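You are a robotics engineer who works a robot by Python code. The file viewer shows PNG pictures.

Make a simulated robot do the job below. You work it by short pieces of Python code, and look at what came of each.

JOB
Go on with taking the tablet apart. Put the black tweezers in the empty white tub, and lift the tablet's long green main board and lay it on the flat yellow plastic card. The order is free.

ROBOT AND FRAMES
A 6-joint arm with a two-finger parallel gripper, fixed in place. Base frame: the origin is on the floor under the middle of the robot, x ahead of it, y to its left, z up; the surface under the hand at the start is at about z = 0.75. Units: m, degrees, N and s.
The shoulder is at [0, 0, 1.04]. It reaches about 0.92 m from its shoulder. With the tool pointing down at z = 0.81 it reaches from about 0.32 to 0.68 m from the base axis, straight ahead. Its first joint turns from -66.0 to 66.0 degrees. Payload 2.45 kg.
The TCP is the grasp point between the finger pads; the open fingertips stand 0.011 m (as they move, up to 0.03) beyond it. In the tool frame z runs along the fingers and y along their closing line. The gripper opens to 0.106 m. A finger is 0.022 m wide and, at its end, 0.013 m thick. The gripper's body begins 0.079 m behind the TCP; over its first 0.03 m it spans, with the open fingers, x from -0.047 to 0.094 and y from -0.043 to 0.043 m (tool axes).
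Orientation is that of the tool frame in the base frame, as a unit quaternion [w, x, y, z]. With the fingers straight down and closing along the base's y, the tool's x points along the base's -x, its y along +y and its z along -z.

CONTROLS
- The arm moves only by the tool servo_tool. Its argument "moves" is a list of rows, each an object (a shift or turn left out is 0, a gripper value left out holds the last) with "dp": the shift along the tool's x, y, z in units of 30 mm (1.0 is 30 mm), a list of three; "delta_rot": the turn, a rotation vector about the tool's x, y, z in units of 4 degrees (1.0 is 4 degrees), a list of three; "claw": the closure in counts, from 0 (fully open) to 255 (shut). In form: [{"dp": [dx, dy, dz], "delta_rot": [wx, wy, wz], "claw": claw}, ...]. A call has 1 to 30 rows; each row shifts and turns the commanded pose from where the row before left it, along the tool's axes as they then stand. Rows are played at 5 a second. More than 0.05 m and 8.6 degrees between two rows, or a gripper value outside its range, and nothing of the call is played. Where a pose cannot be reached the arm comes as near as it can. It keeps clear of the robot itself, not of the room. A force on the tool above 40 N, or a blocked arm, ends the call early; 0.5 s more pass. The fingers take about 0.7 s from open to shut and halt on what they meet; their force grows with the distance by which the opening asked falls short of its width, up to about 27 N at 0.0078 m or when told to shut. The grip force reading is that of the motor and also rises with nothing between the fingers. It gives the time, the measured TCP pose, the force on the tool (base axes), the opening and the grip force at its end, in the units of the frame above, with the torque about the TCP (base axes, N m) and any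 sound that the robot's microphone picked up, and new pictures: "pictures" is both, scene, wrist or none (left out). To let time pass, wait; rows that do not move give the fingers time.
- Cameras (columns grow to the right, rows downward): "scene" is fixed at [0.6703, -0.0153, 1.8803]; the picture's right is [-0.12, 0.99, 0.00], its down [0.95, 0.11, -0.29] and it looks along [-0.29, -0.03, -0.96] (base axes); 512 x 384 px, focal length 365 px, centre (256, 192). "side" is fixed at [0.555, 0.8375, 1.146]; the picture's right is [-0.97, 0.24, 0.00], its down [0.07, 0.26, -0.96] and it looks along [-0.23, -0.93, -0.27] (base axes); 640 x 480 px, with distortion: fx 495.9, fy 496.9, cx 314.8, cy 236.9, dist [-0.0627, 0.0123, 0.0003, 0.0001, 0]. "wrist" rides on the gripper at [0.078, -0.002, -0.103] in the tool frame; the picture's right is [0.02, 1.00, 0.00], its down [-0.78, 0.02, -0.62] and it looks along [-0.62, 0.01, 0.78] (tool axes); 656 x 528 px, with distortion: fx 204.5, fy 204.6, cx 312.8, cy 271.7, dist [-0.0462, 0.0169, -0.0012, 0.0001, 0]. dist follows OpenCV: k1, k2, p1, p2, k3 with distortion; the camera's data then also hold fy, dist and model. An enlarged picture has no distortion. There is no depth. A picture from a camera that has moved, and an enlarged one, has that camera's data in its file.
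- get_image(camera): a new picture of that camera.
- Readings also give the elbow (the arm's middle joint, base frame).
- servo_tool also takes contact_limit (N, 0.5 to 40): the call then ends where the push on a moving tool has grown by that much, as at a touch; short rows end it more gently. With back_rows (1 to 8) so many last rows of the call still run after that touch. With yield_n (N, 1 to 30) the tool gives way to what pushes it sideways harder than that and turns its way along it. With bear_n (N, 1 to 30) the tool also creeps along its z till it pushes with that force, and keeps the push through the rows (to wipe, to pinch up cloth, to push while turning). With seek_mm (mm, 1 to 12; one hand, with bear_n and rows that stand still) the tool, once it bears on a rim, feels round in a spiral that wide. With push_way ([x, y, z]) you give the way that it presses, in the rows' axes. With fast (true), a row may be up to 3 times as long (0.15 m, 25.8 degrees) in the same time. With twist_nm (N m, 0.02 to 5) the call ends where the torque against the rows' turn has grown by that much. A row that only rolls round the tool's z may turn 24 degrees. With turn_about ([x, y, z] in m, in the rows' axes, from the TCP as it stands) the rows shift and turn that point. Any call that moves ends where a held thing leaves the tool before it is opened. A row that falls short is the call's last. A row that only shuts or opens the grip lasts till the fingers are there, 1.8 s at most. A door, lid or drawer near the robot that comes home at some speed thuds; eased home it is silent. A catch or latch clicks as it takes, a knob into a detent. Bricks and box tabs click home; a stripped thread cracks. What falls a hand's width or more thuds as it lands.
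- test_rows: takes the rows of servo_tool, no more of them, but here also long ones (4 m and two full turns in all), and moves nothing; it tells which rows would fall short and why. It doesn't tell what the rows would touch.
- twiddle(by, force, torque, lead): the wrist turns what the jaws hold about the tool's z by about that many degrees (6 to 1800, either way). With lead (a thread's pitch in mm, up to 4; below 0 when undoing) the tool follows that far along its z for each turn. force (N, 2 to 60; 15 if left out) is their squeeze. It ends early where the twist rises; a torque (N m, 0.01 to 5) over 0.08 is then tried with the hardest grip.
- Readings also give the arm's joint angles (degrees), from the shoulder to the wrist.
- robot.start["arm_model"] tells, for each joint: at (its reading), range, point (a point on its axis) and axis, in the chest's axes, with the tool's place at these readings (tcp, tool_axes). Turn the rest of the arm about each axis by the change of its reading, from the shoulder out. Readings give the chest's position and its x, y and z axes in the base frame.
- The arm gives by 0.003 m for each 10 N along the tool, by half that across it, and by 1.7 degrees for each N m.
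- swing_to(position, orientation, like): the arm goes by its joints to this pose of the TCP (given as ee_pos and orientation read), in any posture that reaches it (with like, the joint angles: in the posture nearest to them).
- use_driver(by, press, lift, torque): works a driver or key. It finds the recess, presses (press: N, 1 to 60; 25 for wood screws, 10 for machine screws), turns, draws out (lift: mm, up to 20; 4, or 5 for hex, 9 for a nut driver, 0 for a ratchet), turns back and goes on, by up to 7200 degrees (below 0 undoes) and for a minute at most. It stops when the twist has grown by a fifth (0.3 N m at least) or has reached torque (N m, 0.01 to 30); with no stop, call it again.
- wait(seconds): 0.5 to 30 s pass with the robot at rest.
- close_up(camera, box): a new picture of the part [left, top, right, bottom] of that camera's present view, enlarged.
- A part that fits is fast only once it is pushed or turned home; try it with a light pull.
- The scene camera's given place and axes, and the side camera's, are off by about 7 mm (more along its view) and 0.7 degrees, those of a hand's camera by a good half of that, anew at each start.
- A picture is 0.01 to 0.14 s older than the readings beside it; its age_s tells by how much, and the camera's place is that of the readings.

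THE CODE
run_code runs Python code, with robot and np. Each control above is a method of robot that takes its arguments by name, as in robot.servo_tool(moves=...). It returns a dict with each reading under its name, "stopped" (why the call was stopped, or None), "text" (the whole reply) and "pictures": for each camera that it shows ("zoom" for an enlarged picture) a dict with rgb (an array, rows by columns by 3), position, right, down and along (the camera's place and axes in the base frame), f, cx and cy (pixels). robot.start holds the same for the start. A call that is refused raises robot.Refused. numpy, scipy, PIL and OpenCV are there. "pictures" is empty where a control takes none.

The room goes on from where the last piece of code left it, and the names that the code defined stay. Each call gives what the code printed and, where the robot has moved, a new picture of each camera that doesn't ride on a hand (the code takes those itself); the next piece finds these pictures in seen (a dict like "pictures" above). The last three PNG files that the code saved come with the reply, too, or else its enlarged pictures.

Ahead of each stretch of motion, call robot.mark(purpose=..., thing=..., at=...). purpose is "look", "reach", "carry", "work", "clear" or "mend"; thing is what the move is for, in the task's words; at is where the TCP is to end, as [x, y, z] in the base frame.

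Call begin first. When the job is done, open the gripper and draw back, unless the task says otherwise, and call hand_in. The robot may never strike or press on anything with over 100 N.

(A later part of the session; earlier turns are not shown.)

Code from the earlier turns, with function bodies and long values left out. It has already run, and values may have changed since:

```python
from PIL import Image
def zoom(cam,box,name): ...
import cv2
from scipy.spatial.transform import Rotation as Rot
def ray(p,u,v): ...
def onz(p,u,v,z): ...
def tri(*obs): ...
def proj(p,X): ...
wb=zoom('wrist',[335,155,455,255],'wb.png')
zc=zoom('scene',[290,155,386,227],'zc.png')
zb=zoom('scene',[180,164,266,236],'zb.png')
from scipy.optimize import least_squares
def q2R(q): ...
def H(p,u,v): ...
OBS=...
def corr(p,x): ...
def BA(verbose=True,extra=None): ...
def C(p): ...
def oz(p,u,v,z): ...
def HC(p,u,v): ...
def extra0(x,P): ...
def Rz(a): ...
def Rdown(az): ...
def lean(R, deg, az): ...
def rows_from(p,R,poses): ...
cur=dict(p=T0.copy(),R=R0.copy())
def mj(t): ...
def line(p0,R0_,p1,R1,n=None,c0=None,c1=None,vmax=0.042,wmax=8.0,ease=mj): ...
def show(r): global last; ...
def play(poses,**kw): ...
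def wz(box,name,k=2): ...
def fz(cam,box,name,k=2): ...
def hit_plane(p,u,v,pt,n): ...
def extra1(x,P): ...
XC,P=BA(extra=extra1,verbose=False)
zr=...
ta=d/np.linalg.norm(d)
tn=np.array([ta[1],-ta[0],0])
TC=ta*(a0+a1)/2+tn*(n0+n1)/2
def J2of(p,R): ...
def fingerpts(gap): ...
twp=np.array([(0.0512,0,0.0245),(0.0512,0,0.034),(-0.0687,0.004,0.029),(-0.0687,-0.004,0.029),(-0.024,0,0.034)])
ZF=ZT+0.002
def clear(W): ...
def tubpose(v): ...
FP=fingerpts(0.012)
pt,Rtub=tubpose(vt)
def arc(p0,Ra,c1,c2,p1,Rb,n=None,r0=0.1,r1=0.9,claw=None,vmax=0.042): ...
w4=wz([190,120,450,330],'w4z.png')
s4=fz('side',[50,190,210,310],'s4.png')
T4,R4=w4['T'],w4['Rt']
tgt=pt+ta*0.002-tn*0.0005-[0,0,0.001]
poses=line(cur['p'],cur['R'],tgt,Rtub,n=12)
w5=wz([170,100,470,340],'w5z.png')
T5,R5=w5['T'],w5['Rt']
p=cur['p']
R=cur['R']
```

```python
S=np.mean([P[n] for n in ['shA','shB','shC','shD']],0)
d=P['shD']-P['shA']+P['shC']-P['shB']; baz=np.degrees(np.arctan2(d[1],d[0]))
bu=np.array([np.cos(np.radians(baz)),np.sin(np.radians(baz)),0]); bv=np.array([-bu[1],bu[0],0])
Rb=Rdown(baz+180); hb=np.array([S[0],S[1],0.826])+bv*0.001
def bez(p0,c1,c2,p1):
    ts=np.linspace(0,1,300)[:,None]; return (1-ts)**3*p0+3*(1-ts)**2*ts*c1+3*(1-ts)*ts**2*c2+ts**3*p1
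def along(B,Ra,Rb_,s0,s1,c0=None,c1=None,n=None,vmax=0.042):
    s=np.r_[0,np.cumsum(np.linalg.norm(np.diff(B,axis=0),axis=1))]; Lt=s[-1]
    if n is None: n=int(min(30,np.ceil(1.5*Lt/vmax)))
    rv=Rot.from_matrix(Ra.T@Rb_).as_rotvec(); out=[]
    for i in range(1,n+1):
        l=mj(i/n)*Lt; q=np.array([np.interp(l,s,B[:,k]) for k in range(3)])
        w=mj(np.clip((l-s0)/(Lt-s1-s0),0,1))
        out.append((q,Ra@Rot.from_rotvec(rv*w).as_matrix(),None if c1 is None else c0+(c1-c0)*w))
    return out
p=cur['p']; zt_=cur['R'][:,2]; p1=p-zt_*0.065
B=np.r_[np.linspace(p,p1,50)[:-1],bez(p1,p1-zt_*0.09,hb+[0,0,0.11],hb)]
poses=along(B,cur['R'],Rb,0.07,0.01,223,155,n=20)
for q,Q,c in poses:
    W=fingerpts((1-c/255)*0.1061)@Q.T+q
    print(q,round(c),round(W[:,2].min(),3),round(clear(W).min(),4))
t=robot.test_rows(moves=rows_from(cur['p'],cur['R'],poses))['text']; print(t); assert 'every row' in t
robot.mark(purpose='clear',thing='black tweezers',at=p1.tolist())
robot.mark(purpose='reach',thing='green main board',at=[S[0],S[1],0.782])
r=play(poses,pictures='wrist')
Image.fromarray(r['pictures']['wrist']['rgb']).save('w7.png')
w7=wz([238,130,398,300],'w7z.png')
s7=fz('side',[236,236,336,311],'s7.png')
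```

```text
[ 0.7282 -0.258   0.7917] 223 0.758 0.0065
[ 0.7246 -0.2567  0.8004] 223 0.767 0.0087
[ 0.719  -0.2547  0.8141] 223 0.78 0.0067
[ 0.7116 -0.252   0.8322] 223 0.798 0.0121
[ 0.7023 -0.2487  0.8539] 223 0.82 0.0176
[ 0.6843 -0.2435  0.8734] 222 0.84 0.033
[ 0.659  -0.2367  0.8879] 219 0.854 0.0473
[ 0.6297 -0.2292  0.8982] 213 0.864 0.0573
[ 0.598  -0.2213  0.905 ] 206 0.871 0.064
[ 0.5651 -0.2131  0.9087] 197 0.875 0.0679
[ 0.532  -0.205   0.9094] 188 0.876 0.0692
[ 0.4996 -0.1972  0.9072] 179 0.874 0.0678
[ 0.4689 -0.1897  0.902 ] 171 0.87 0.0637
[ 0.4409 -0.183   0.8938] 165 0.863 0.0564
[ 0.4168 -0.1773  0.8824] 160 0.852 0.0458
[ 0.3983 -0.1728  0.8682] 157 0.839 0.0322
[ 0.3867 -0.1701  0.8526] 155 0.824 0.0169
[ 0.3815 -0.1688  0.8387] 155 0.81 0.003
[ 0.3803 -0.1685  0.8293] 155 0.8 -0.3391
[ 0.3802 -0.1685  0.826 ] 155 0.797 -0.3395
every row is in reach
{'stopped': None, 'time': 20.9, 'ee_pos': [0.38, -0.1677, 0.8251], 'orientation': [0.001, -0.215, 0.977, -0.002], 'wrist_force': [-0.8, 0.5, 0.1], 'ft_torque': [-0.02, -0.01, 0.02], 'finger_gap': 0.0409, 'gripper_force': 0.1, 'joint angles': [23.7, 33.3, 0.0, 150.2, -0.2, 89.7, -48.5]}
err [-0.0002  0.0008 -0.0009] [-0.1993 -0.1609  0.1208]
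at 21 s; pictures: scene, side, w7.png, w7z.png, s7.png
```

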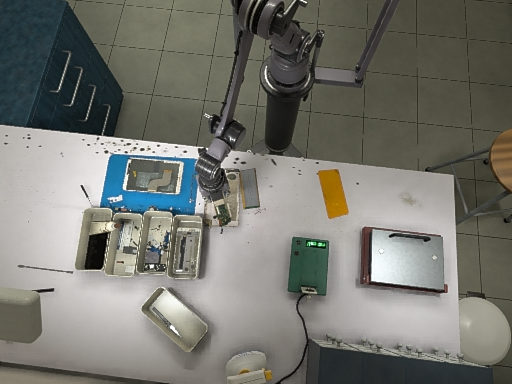

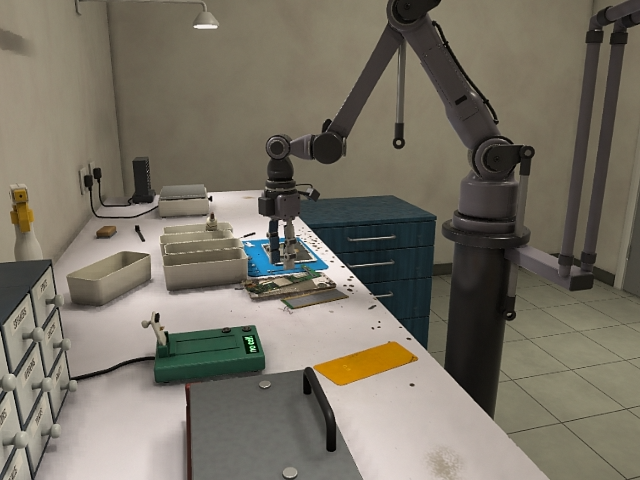

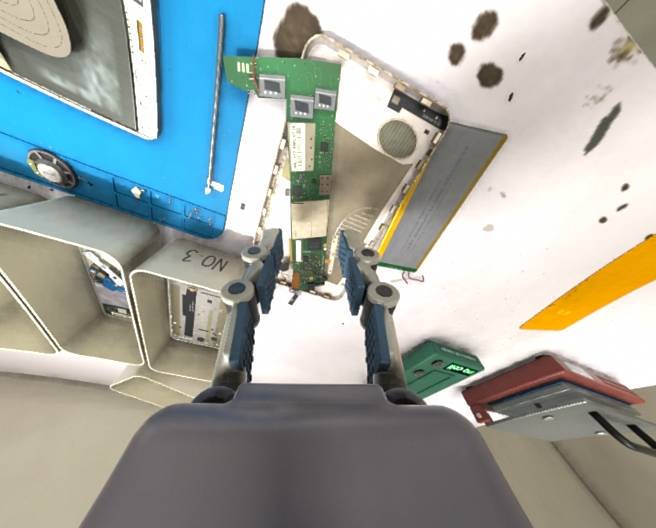

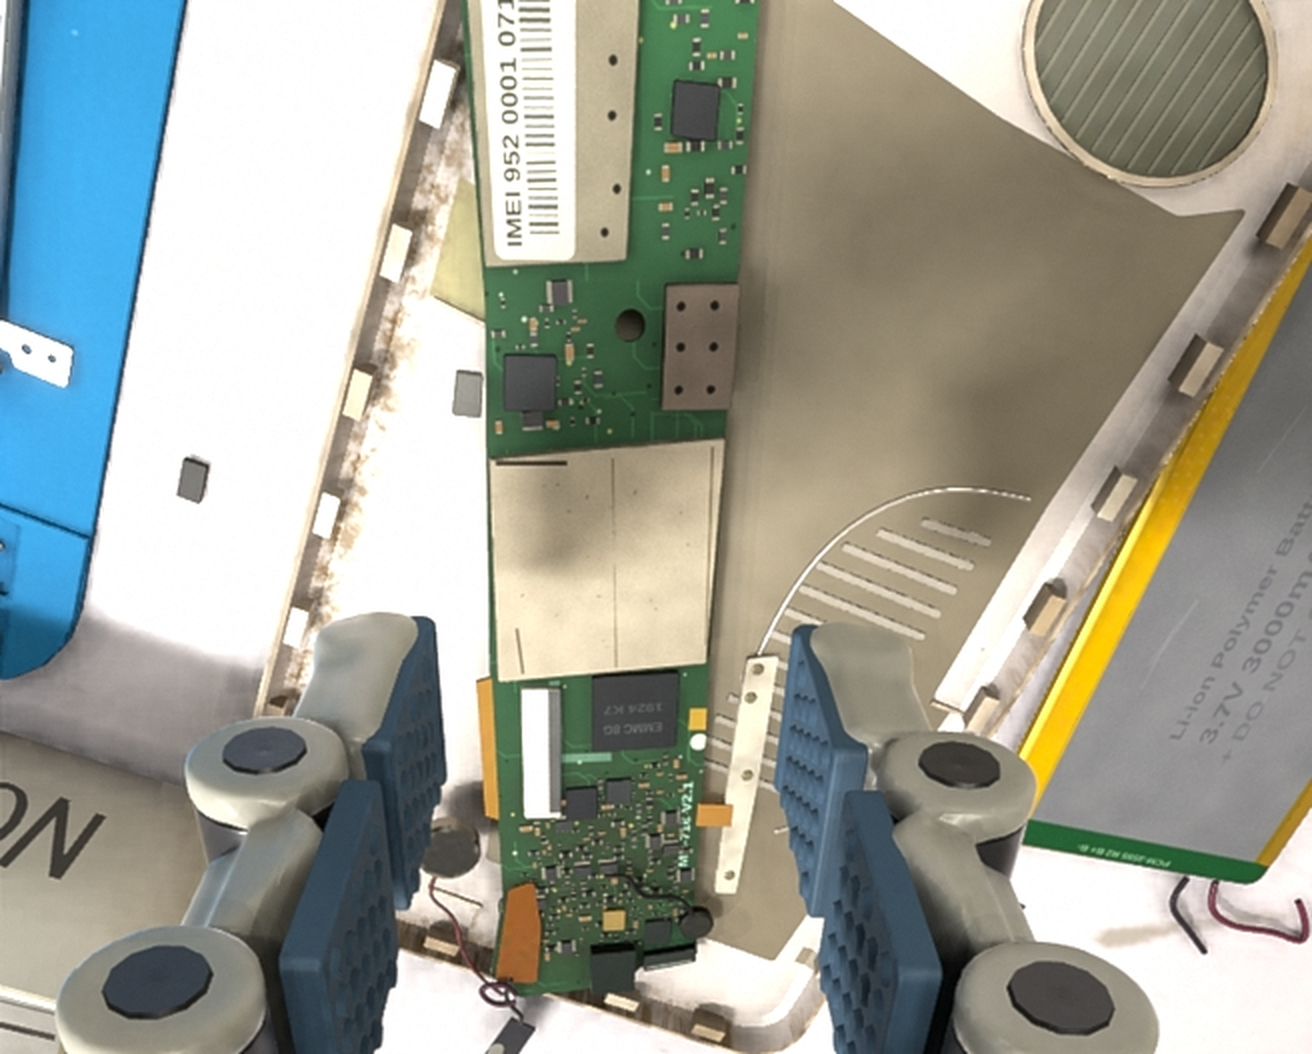

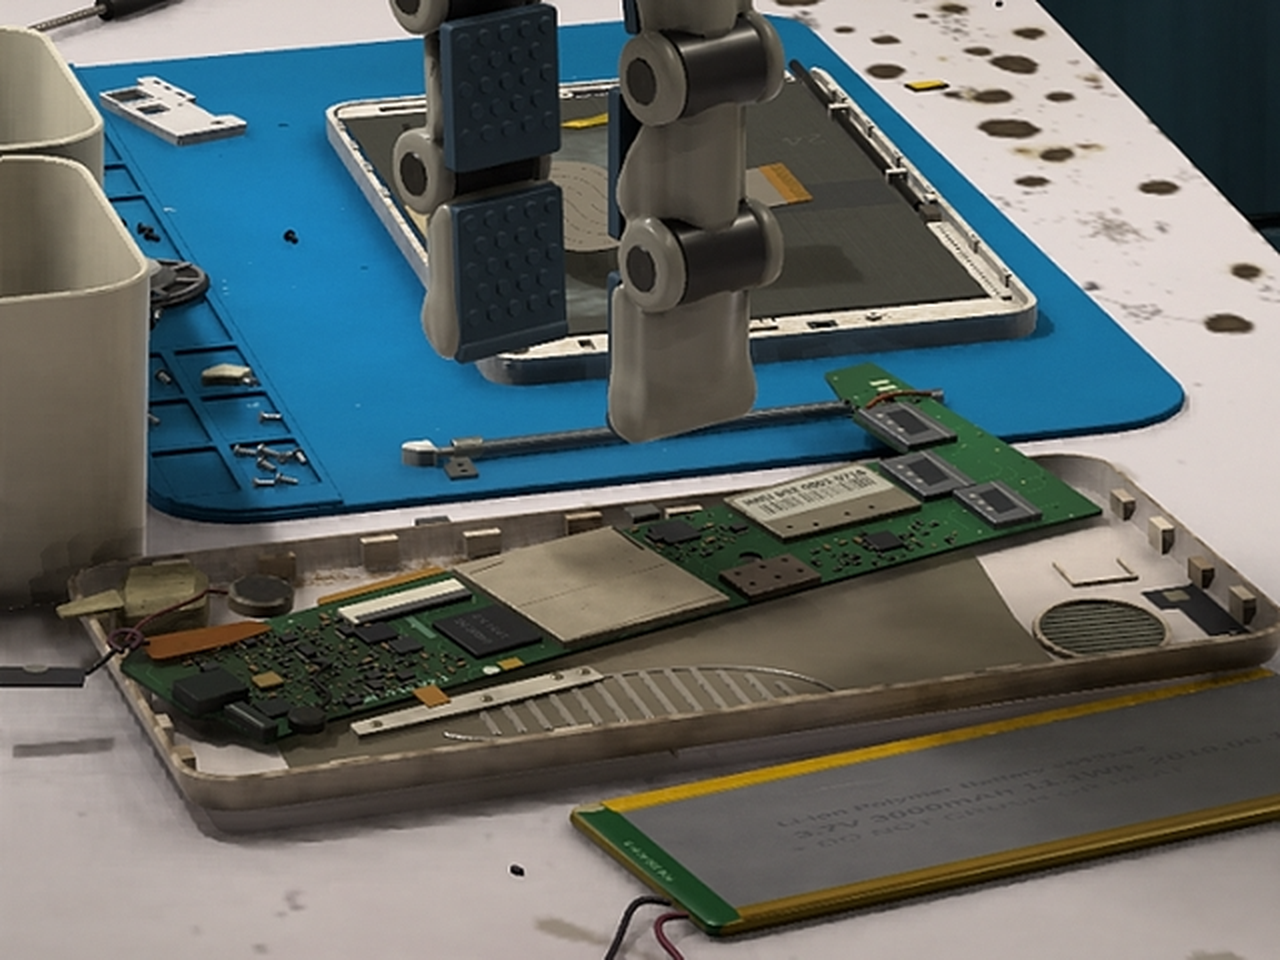

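```python
for n,uv in dict(hole=(630,325),shA=(490,459),shB=(724,439),shC=(705,664),shD=(499,681),gold=(614,921),mic=(696,922),strip1=(758,668),strip2=(729,875)).items(): OBS[n].append(H(w7,*uv))
OBS['bbit'].append(H(s7,517,870))
OBS['arcend']=[H(w7,1030,498),H(zb,651,298),H(wb,671,556)]
OBS['rib1']=[H(w7,925,523),H(zb,610,324),H(wb,610,595)]
OBS['rib2']=[H(w7,880,533),H(zb,594,338),H(wb,585,612)]
OBS['greybit']=[H(w7,467,393),H(zb,379,325),H(wb,317,643),H(s7,644,511)]
OBS['T_bit2']=[H(w7,194,479),H(zb,261,427),H(wb,156,751)]
OBS['foilc']=[H(w7,1243,210),H(zb,671,167),H(wb,730,364)]
OBS['tabA']=[H(w7,327,514),H(zb,327,412),H(s7,483,534)]
OBS['tabB']=[H(w7,297,627),H(zb,321,472),H(s7,379,539)]
OBS['chip']=[H(w7,530,382),H(zb,404,316),H(wb,349,624),H(s7,678,530)]
OBS['can1']=[H(w7,714,347),H(zb,480,282),H(wb,448,562)]
XC,P=BA(extra=extra1,verbose=False); ZT=XC[18]
print(XC[:18].reshape(3,6),ZT)
T7,R7=w7['T'],w7['Rt']
for n in ['hole','shA','shB','shC','shD','strip1','strip2','arcend','rib1','rib2','foilc','spk','greybit','T_bit2','tabA','tabB','chip','bcorner','ear','ear2','gold','mic','vib','dongle']: print(n,P[n],R7.T@(P[n]-T7),tri(*[(C(p),u,v) for p,u,v in OBS[n]])[1])
for nm,uv in dict(capL1=(157,983),capR1=(1061,997),capL2=(264,749),capR2=(959,764)).items():
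    print(nm,R7.T@(hit_plane(w7,*uv,T7+R7[:,0]*0.0125,R7[:,0])-T7))
for nm,uv in dict(padL=(430,618),padR=(800,626)).items():
    print(nm,R7.T@(hit_plane(w7,*uv,T7+R7[:,0]*0.011,R7[:,0])-T7))
for nm,uv in dict(a=(457,361),b=(568,335)).items():
    print(nm,R7.T@(hit_plane(s7,*uv,T7-R7[:,1]*0.0215,R7[:,1])-T7))
_=fz('side',[268,272,308,302],'s7b.png')
_=wz([255,170,365,258],'w7b.png')
```

```text
[[-0.001  -0.0052 -0.0209  0.0039 -0.0031 -0.0022]
 [ 0.0047 -0.0021 -0.0007 -0.0017 -0.0013 -0.0027]
 [-0.0017  0.0014 -0.0007 -0.0014  0.0013 -0.0042]] 0.749510853924913
hole [ 0.3502 -0.1804  0.7564] [0.0325 0.0012 0.0686] [0.0002, 0.0002, 0.0002, 0.0001]
shA [ 0.3728 -0.1901  0.7604] [ 0.016  -0.0171  0.0648] [0.0003, 0.0005, 0.0004, 0.0001]
shB [ 0.358  -0.1622  0.7556] [0.0178 0.0145 0.0694] [0.0002, 0.0002, 0.0003, 0.0002]
shC [ 0.3888 -0.1483  0.7567] [-0.0161  0.0142  0.0683] [0.0003, 0.0003, 0.0001, 0.0003]
shD [ 0.4029 -0.176   0.7616] [-0.0172 -0.0169  0.0636] [0.0004, 0.0003, 0.0005, 0.0002]
strip1 [ 0.387  -0.1396  0.7543] [-0.0181  0.0228  0.0707] [0.0001, 0.0002, 0.0002, 0.0001]
strip2 [ 0.4244 -0.1239  0.7548] [-0.0586  0.0214  0.0703] [0.0001, 0.0001, 0.0003, 0.0003]
arcend [ 0.3465 -0.1183  0.7534] [0.0098 0.0592 0.0714] [0.0002, 0.0001, 0.0002]
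rib1 [ 0.3561 -0.1295  0.7531] [0.0057 0.045  0.0718] [0.0001, 0.0003, 0.0002]
rib2 [ 0.3607 -0.1339  0.7519] [0.0034 0.0391 0.073 ] [0.0003, 0.0004, 0.0001]
foilc [ 0.305  -0.1178  0.7537] [0.0472 0.0771 0.071 ] [0.0003, 0.0001, 0.0002]
spk [ 0.2977 -0.1389  0.7534] [0.0626 0.061  0.0714] [0.0003, 0.0003, 0.0004]
greybit [ 0.3661 -0.1961  0.7606] [ 0.0246 -0.0197  0.0646] [0.0001, 0.0003, 0.0001, 0.0002]
T_bit2 [ 0.3986 -0.227   0.7496] [ 0.0081 -0.0613  0.0758] [0.0002, 0.0002, 0.0001]
tabA [ 0.3928 -0.2078  0.7548] [ 0.0053 -0.0414  0.0705] [0.0001, 0.0001, 0.0001]
tabB [ 0.4113 -0.2063  0.756 ] [-0.0121 -0.0479  0.0693] [0.0002, 0.0002, 0.0001]
chip [ 0.3618 -0.1893  0.7591] [ 0.0257 -0.0117  0.066 ] [0.0001, 0.0004, 0.0002, 0.0006]
bcorner [ 0.2829 -0.1953  0.753 ] [0.0998 0.016  0.0719] [0.0, 0.0001, 0.0002]
ear [ 0.3112 -0.2575  0.7632] [ 0.1002 -0.0523  0.062 ] [0.0003, 0.0002, 0.0001, 0.0005]
ear2 [ 0.3208 -0.2532  0.763 ] [ 0.0897 -0.0525  0.0622] [0.0003, 0.0003, 0.0002, 0.0002]
gold [ 0.4403 -0.1387  0.7585] [-0.0668  0.0013  0.0667] [0.0001, 0.0002, 0.0003, 0.0002]
mic [ 0.4354 -0.1247  0.7567] [-0.0682  0.0161  0.0684] [0.0002, 0.0003, 0.0003, 0.0001]
vib [ 0.4364 -0.1719  0.7614] [-0.0494 -0.0272  0.0639] [0.0003, 0.0004, 0.0004]
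dongle [ 0.4776 -0.1443  0.7615] [-0.0984 -0.0195  0.0638] [0.0, 0.0]
capL1 [ 0.0125 -0.0334 -0.0352]
capR1 [ 0.0125  0.0337 -0.0348]
capL2 [ 0.0125 -0.0327 -0.0031]
capR2 [ 0.0125  0.0328 -0.0031]
padL [ 0.011  -0.021   0.0274]
padR [0.011  0.0213 0.0276]
a [-0.0125 -0.0215  0.0291]
b [ 0.0106 -0.0215  0.0294]
at 21 s; pictures: s7b.png, w7b.png
```

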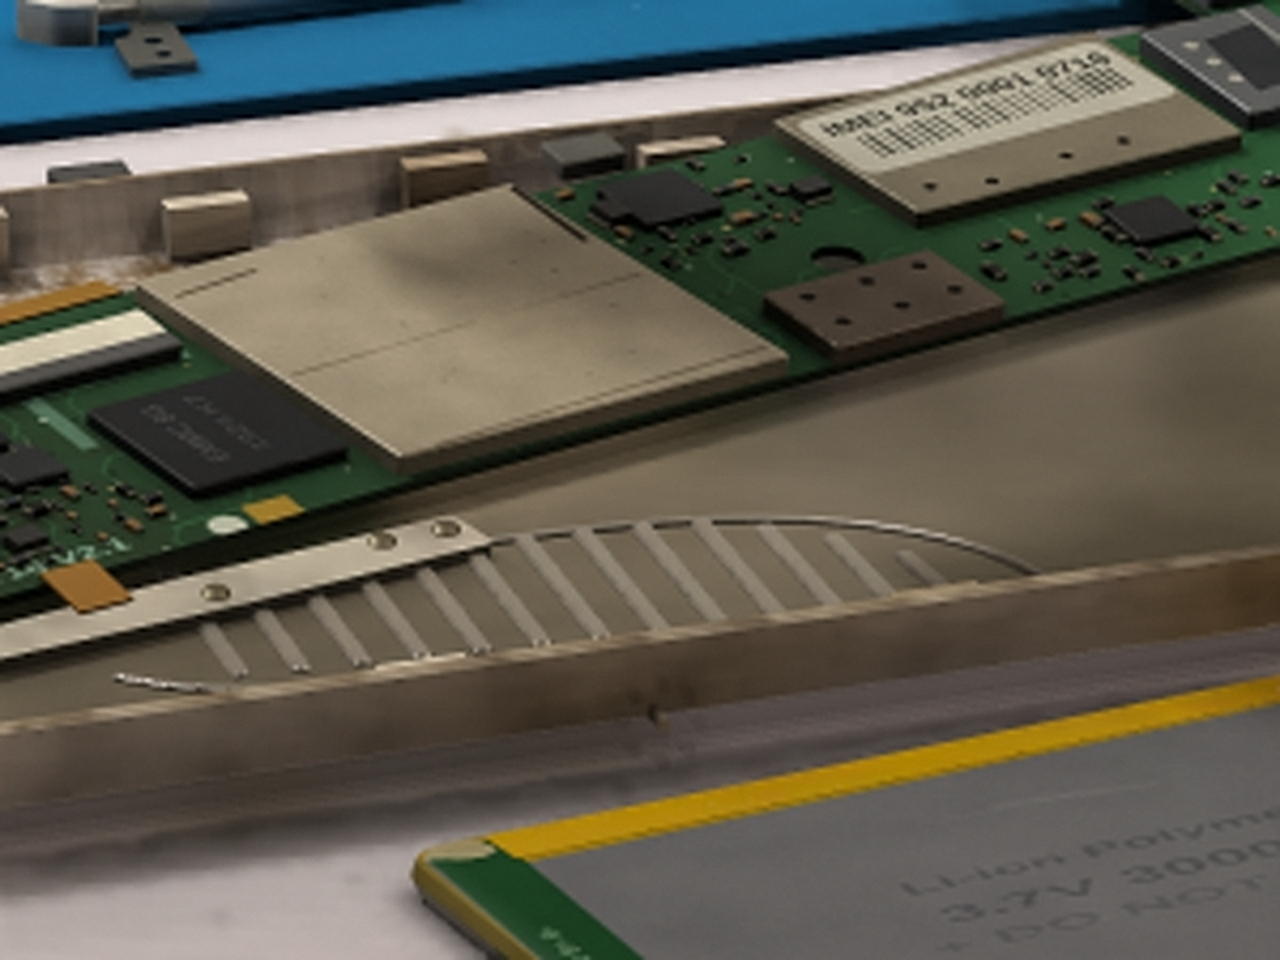

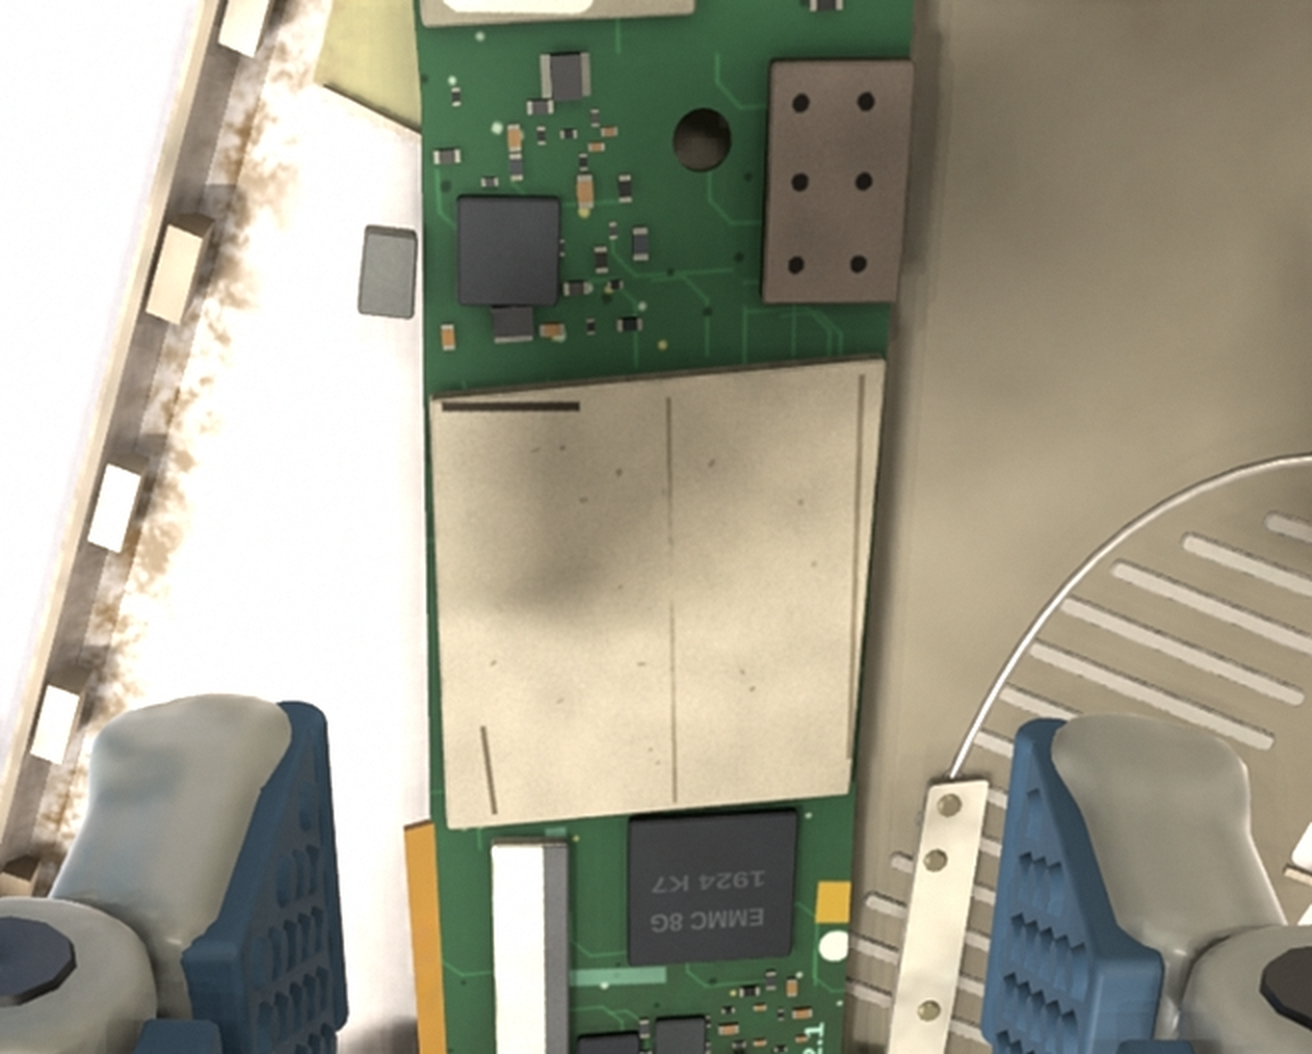

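```python
tgt=cur['p']+cur['R']@np.array([-0.0005,-0.0012,0.0])-[0,0,0.046]
p=cur['p']
poses=[]
for dz,s in [(0.003,.15),(0.008,.4),(0.013,.7),(0.018,.9),(0.023,1),(0.028,1),(0.033,1),(0.037,1),(0.040,1),(0.0415,1),(0.043,1),(0.044,1),(0.045,1),(0.046,1)]:
    q=p+(tgt-p)*s; q[2]=p[2]-dz; poses.append((q,cur['R'],None))
robot.mark(purpose='reach',thing='green main board',at=tgt.tolist())
r=play(poses,contact_limit=2)
w8=wz([248,180,378,285],'w8z.png')
s8=fz('side',[256,262,320,310],'s8.png')
```

```text
{'stopped': "stopped in row 13: the force on the tool changed by as much as was asked; the commanded pose now lies on the row's line, as far along as the tool got", 'time': 24.0, 'ee_pos': [0.3813, -0.1702, 0.7837], 'orientation': [0.001, -0.215, 0.977, -0.002], 'wrist_force': [-0.2, 0.0, -0.2], 'ft_torque': [-0.02, -0.04, -0.01], 'finger_gap': 0.0409, 'gripper_force': 0.0, 'joint angles': [23.9, 41.4, 0.0, 157.6, -0.2, 89.7, -48.8]}
["stopped in row 13: the force on the tool changed by as much as was asked; the commanded pose now lies on the row's line, as far along as the tool got"]
err [ 0.0003 -0.0016  0.0046] [0. 0. 0.]
at 24 s; pictures: scene, side, w8z.png, s8.png
```

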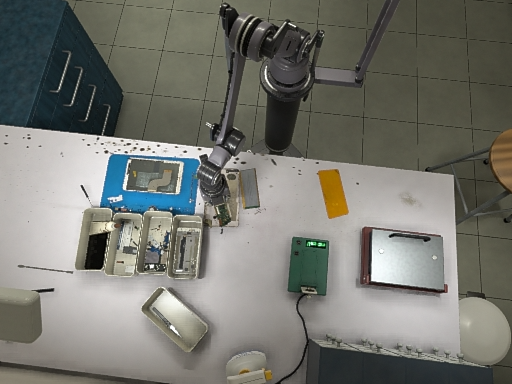

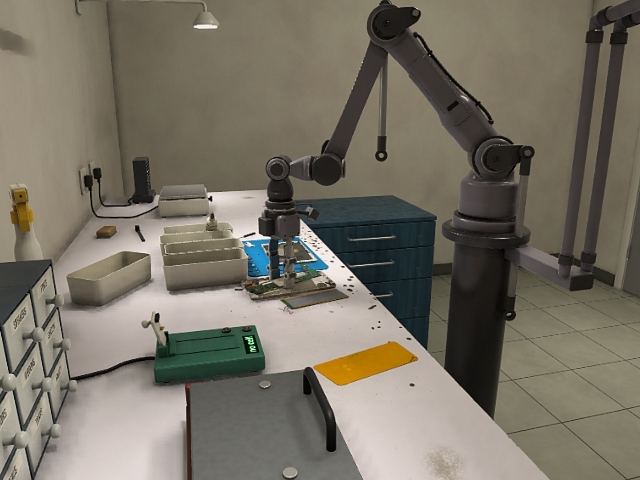

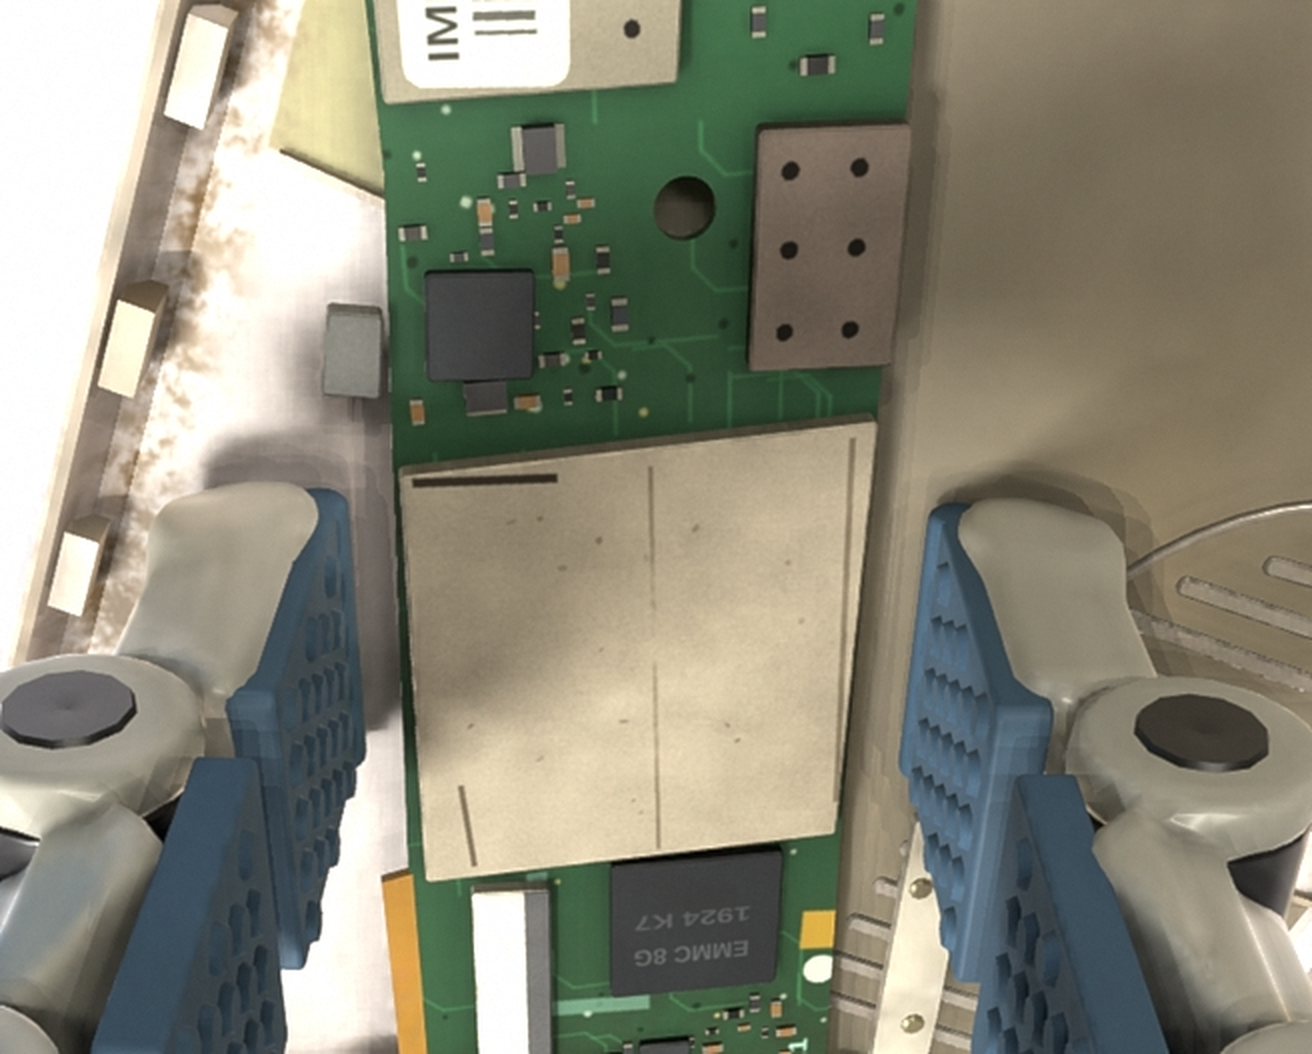

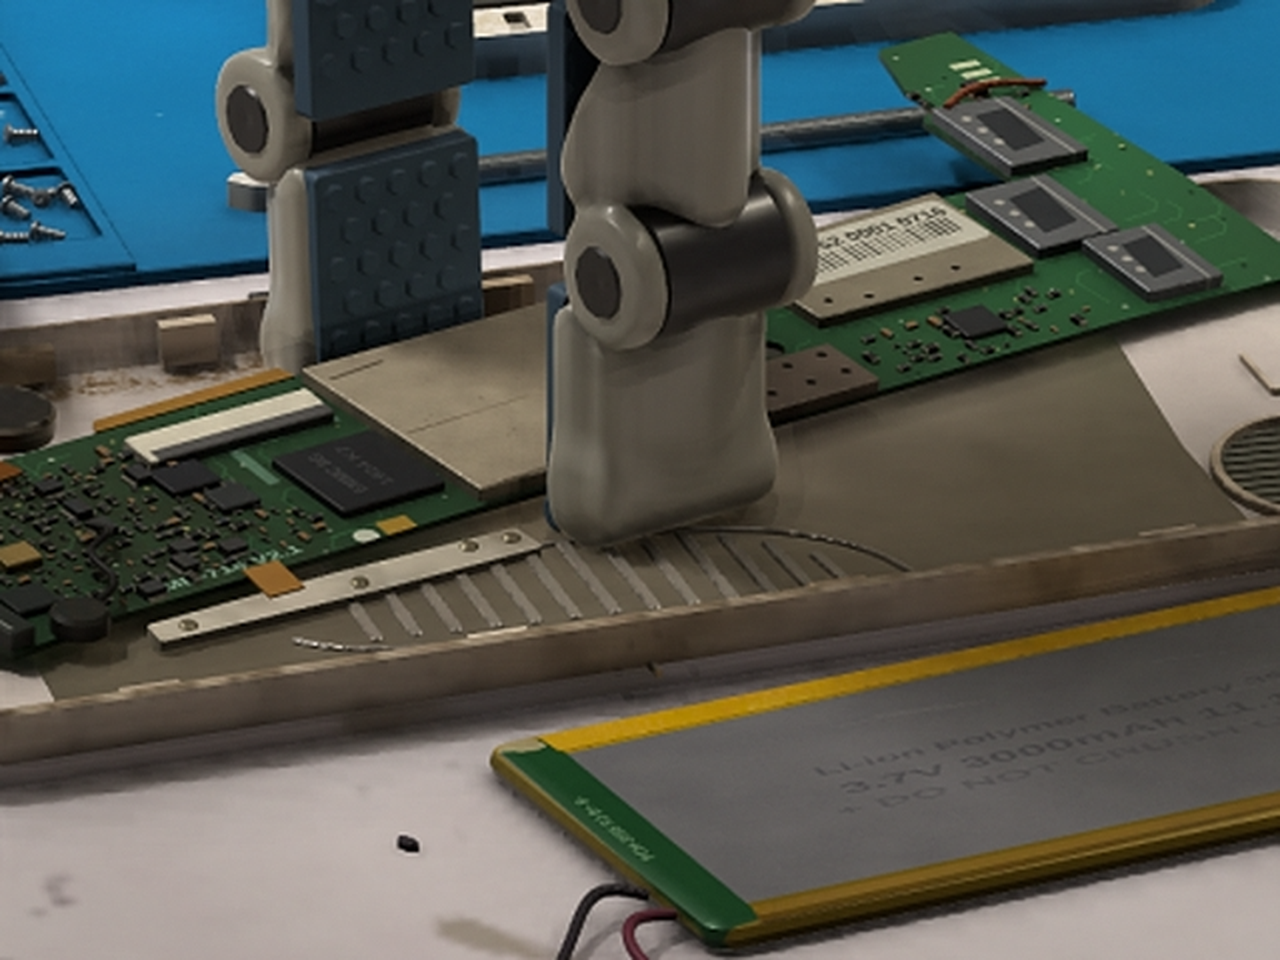

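```python
T8,R8=w8['T'],w8['Rt']
# true camera shift from the board's known points
pts=dict(hole=(684,208),shA=(401,469),shB=(877,421),shC=(836,832),shD=(426,879),strip1=(921,887),chip=(480,326),greybit=(353,352),can1=(856,247))
def fit_shift(p,pts):
    q=C(p)
    def f(t):
        qq=dict(q); qq['position']=q['position']+t
        return np.concatenate([proj(qq,P[n])-np.array(H(p,*uv)[1:]) for n,uv in pts.items()])
    s=least_squares(f,np.zeros(3)); return s.x,np.abs(s.fun).max()
dt,e=fit_shift(w8,pts); print(dt,e)
for n in ['shA','shB','shC','shD','rib2','rib1']: print(n,R8.T@(P[n]-T8-dt))
for nm,uv,yo in [('Rpad low corner',(553,526),0.0215),('Rtip low',(597,545),0.028)]:
    print(nm,hit_plane(s8,*uv,T8+dt+R8[:,1]*yo,R8[:,1]))
for nm,uv in [('shield top',(481,487)),('shield bottom',(481,497)),('board bottom',(483,507))]:
    print(nm,hit_plane(s8,*uv,P['shC'],R8[:,1]))
```

```text
[-0.0003  0.0006 -0.001 ] 18.417696010084683
shA [ 0.0161 -0.0151  0.0223]
shB [0.0179 0.0165 0.0269]
shC [-0.016   0.0162  0.0259]
shD [-0.0172 -0.0149  0.0212]
rib2 [0.0035 0.0411 0.0306]
rib1 [0.0058 0.047  0.0293]
Rpad low corner [ 0.3816 -0.1458  0.7519]
Rtip low [ 0.3778 -0.1404  0.7514]
shield top [ 0.3889 -0.1483  0.7561]
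shield bottom [ 0.3889 -0.1483  0.755 ]
board bottom [ 0.3887 -0.1484  0.7538]
at 24 s; pictures: none, as the robot has not moved
```

```python
p=cur['p']; R=cur['R']
robot.mark(purpose='reach',thing='green main board',at=p.tolist())
r=play([(p,R,172),(p,R,188),(p,R,188)])
w9=wz([248,180,378,285],'w9z.png')
s9=fz('side',[256,262,320,310],'s9.png')
```

```text
{'stopped': None, 'time': 25.3, 'ee_pos': [0.382, -0.1702, 0.7832], 'orientation': [0.002, -0.212, 0.977, -0.002], 'wrist_force': [0.2, 0.0, 2.5], 'ft_torque': [0.05, -0.04, -0.08], 'finger_gap': 0.0332, 'gripper_force': 13.1, 'joint angles': [23.9, 41.4, 0.0, 157.4, 0.0, 89.7, -48.4]}
['mean force: [0.03, -0.3, 1.19]']
err [ 0.0007  0.     -0.0005] [ 0.025  -0.1126 -0.3356]
at 25 s; pictures: scene, side, w9z.png, s9.png
```

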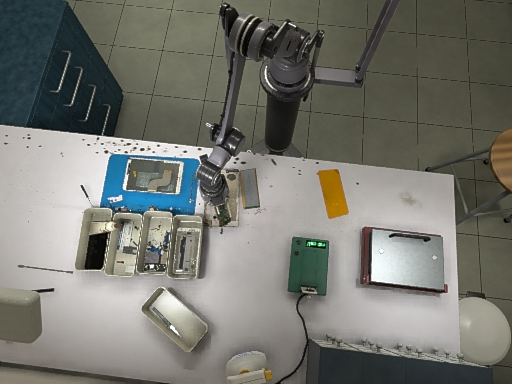

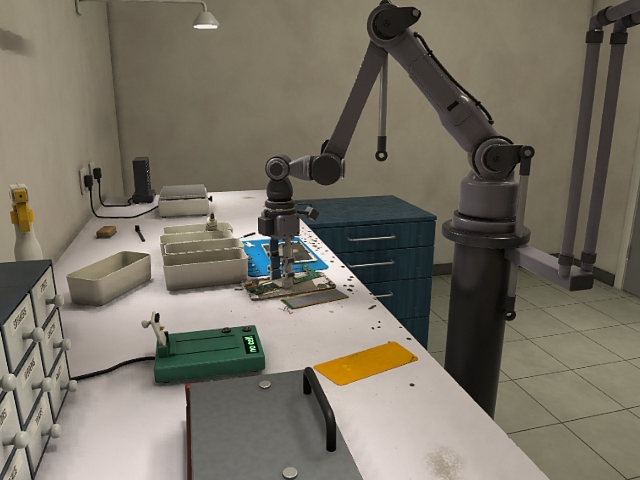

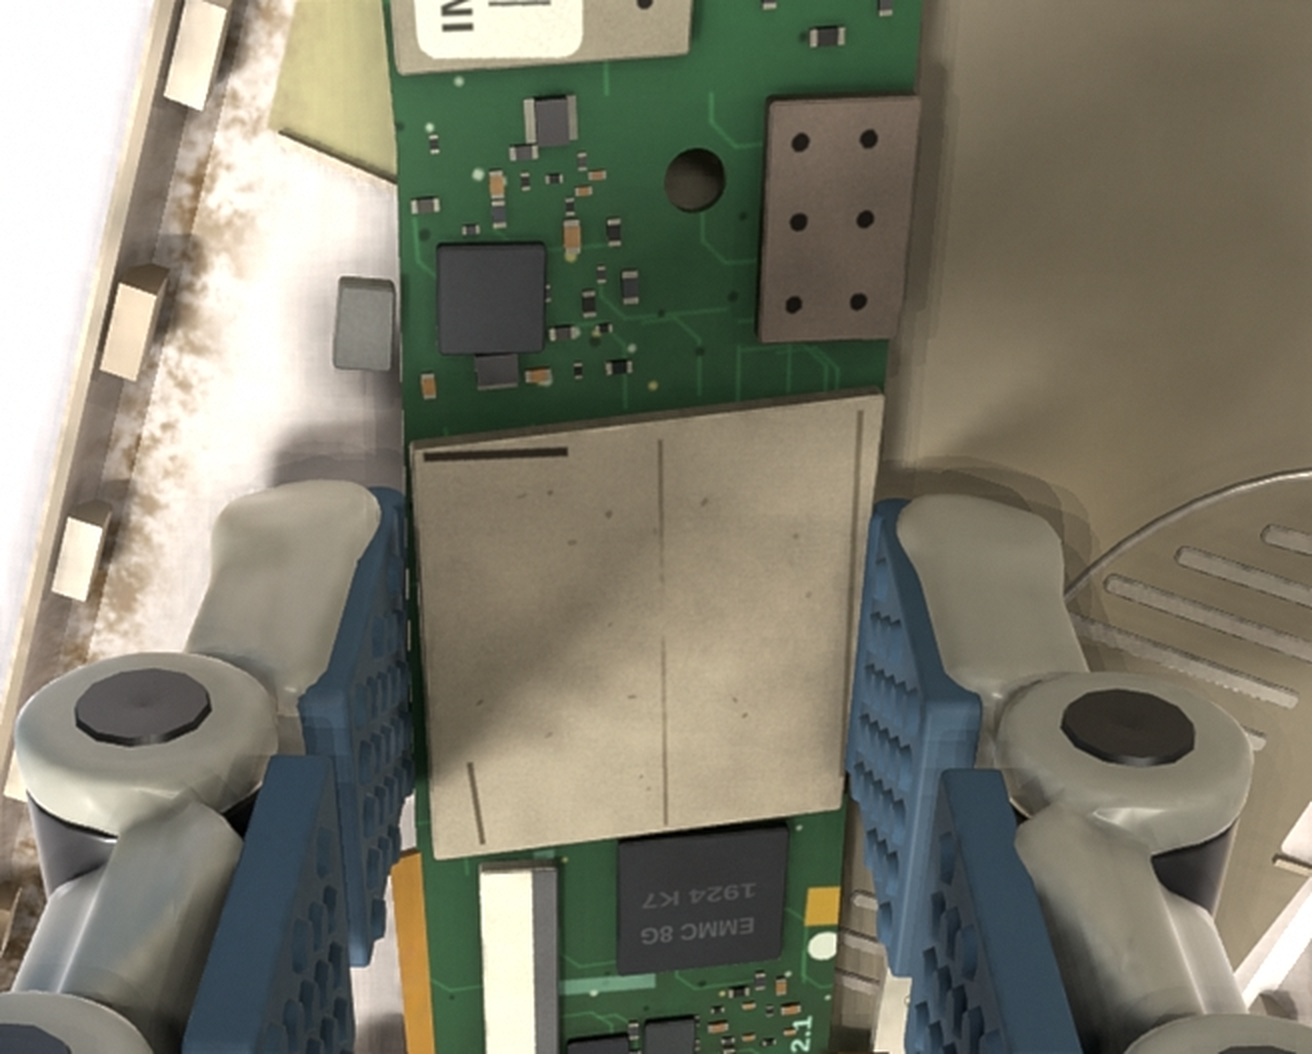

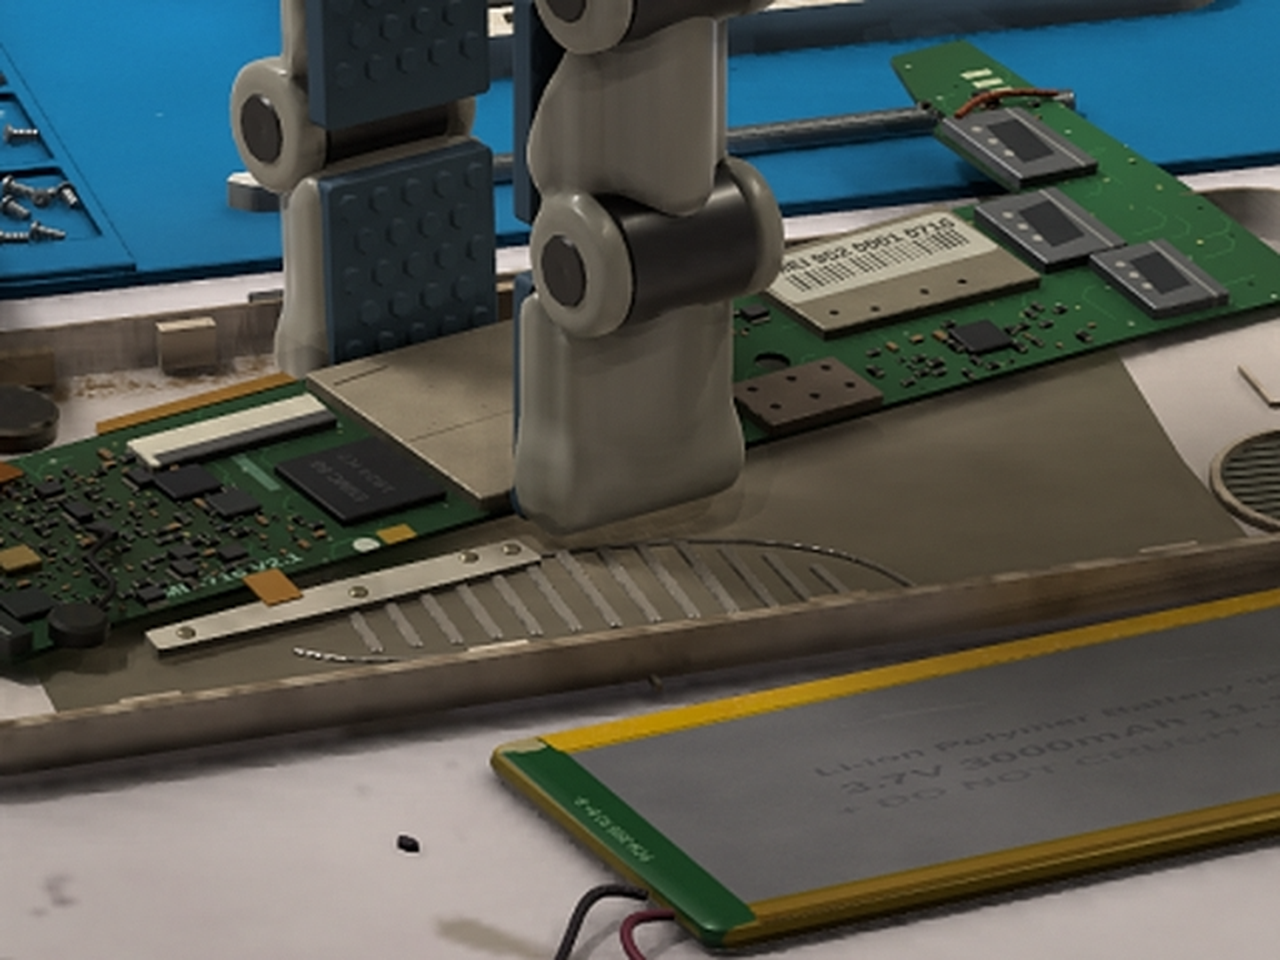

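```python
cc=np.array([oz(zc,u,v,ZT+.001) for u,v in [(293,168),(518,145),(631,627),(413,687)]])
# card outline from its yellow area
img=zc['rgb'].astype(int); m=((img[...,0]-img[...,2])>70).astype(np.uint8)
cn=max(cv2.findContours(m,cv2.RETR_EXTERNAL,cv2.CHAIN_APPROX_NONE)[0],key=cv2.contourArea)[:,0]
Wc=np.array([onz(C(zc),u,v,ZT+.001) for u,v in cn]); (cx,cy),(w_,h_),ang=cv2.minAreaRect((Wc[:,:2]*1000).astype(np.float32))
print(cx,cy,w_,h_,ang)
CC=np.array([cx/1000,cy/1000,ZT+.001]); caz=ang if w_>h_ else ang-90; caz=(caz+90)%180-90
cu=np.array([np.cos(np.radians(caz)),np.sin(np.radians(caz)),0]); cv_=np.array([-cu[1],cu[0],0])
Rc=Rdown(caz+180); pc=CC+cu*0.009+cv_*0.004; pc[2]=CC[2]+0.030
print(caz,pc,J2of(pc,Rc))
print(robot.test_rows(moves=rows_from(cur['p'],cur['R'],[(cur['p']+[0,0,0.06],cur['R'],None),(pc+[0,0,0.06],Rc,None),(pc-[0,0,0.003],Rc,None)]))['text'])
robot.mark(purpose='carry',thing='green main board',at=pc.tolist())
p=cur['p']; R=cur['R']
r=play([(p+[0,0,dz],R,None) for dz in (0.002,0.006,0.012,0.019,0.026,0.03)],pictures='wrist')
Image.fromarray(r['pictures']['wrist']['rgb']).save('w10.png')
s10=fz('side',[236,240,336,315],'s10.png')
```

```text
312.2998046875 188.36737060546875 161.51715087890625 68.55367279052734 16.418333053588867
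16.418333053588867 [0.3198 0.1947 0.7805] (np.float64(38.77547795308402), np.float64(163.9156787208))
every row is in reach
{'stopped': None, 'time': 26.8, 'ee_pos': [0.3807, -0.1697, 0.8126], 'orientation': [0.001, -0.212, 0.977, -0.003], 'wrist_force': [0.1, -0.6, -0.8], 'ft_torque': [-0.01, -0.01, 0.02], 'finger_gap': 0.0332, 'gripper_force': 12.7, 'joint angles': [23.9, 35.5, 0.0, 152.3, -0.1, 89.7, -48.4]}
err [-0.0013  0.0005 -0.0006] [-0.1363  0.0877 -0.0005]
at 27 s; pictures: scene, side, w10.png, s10.png
```

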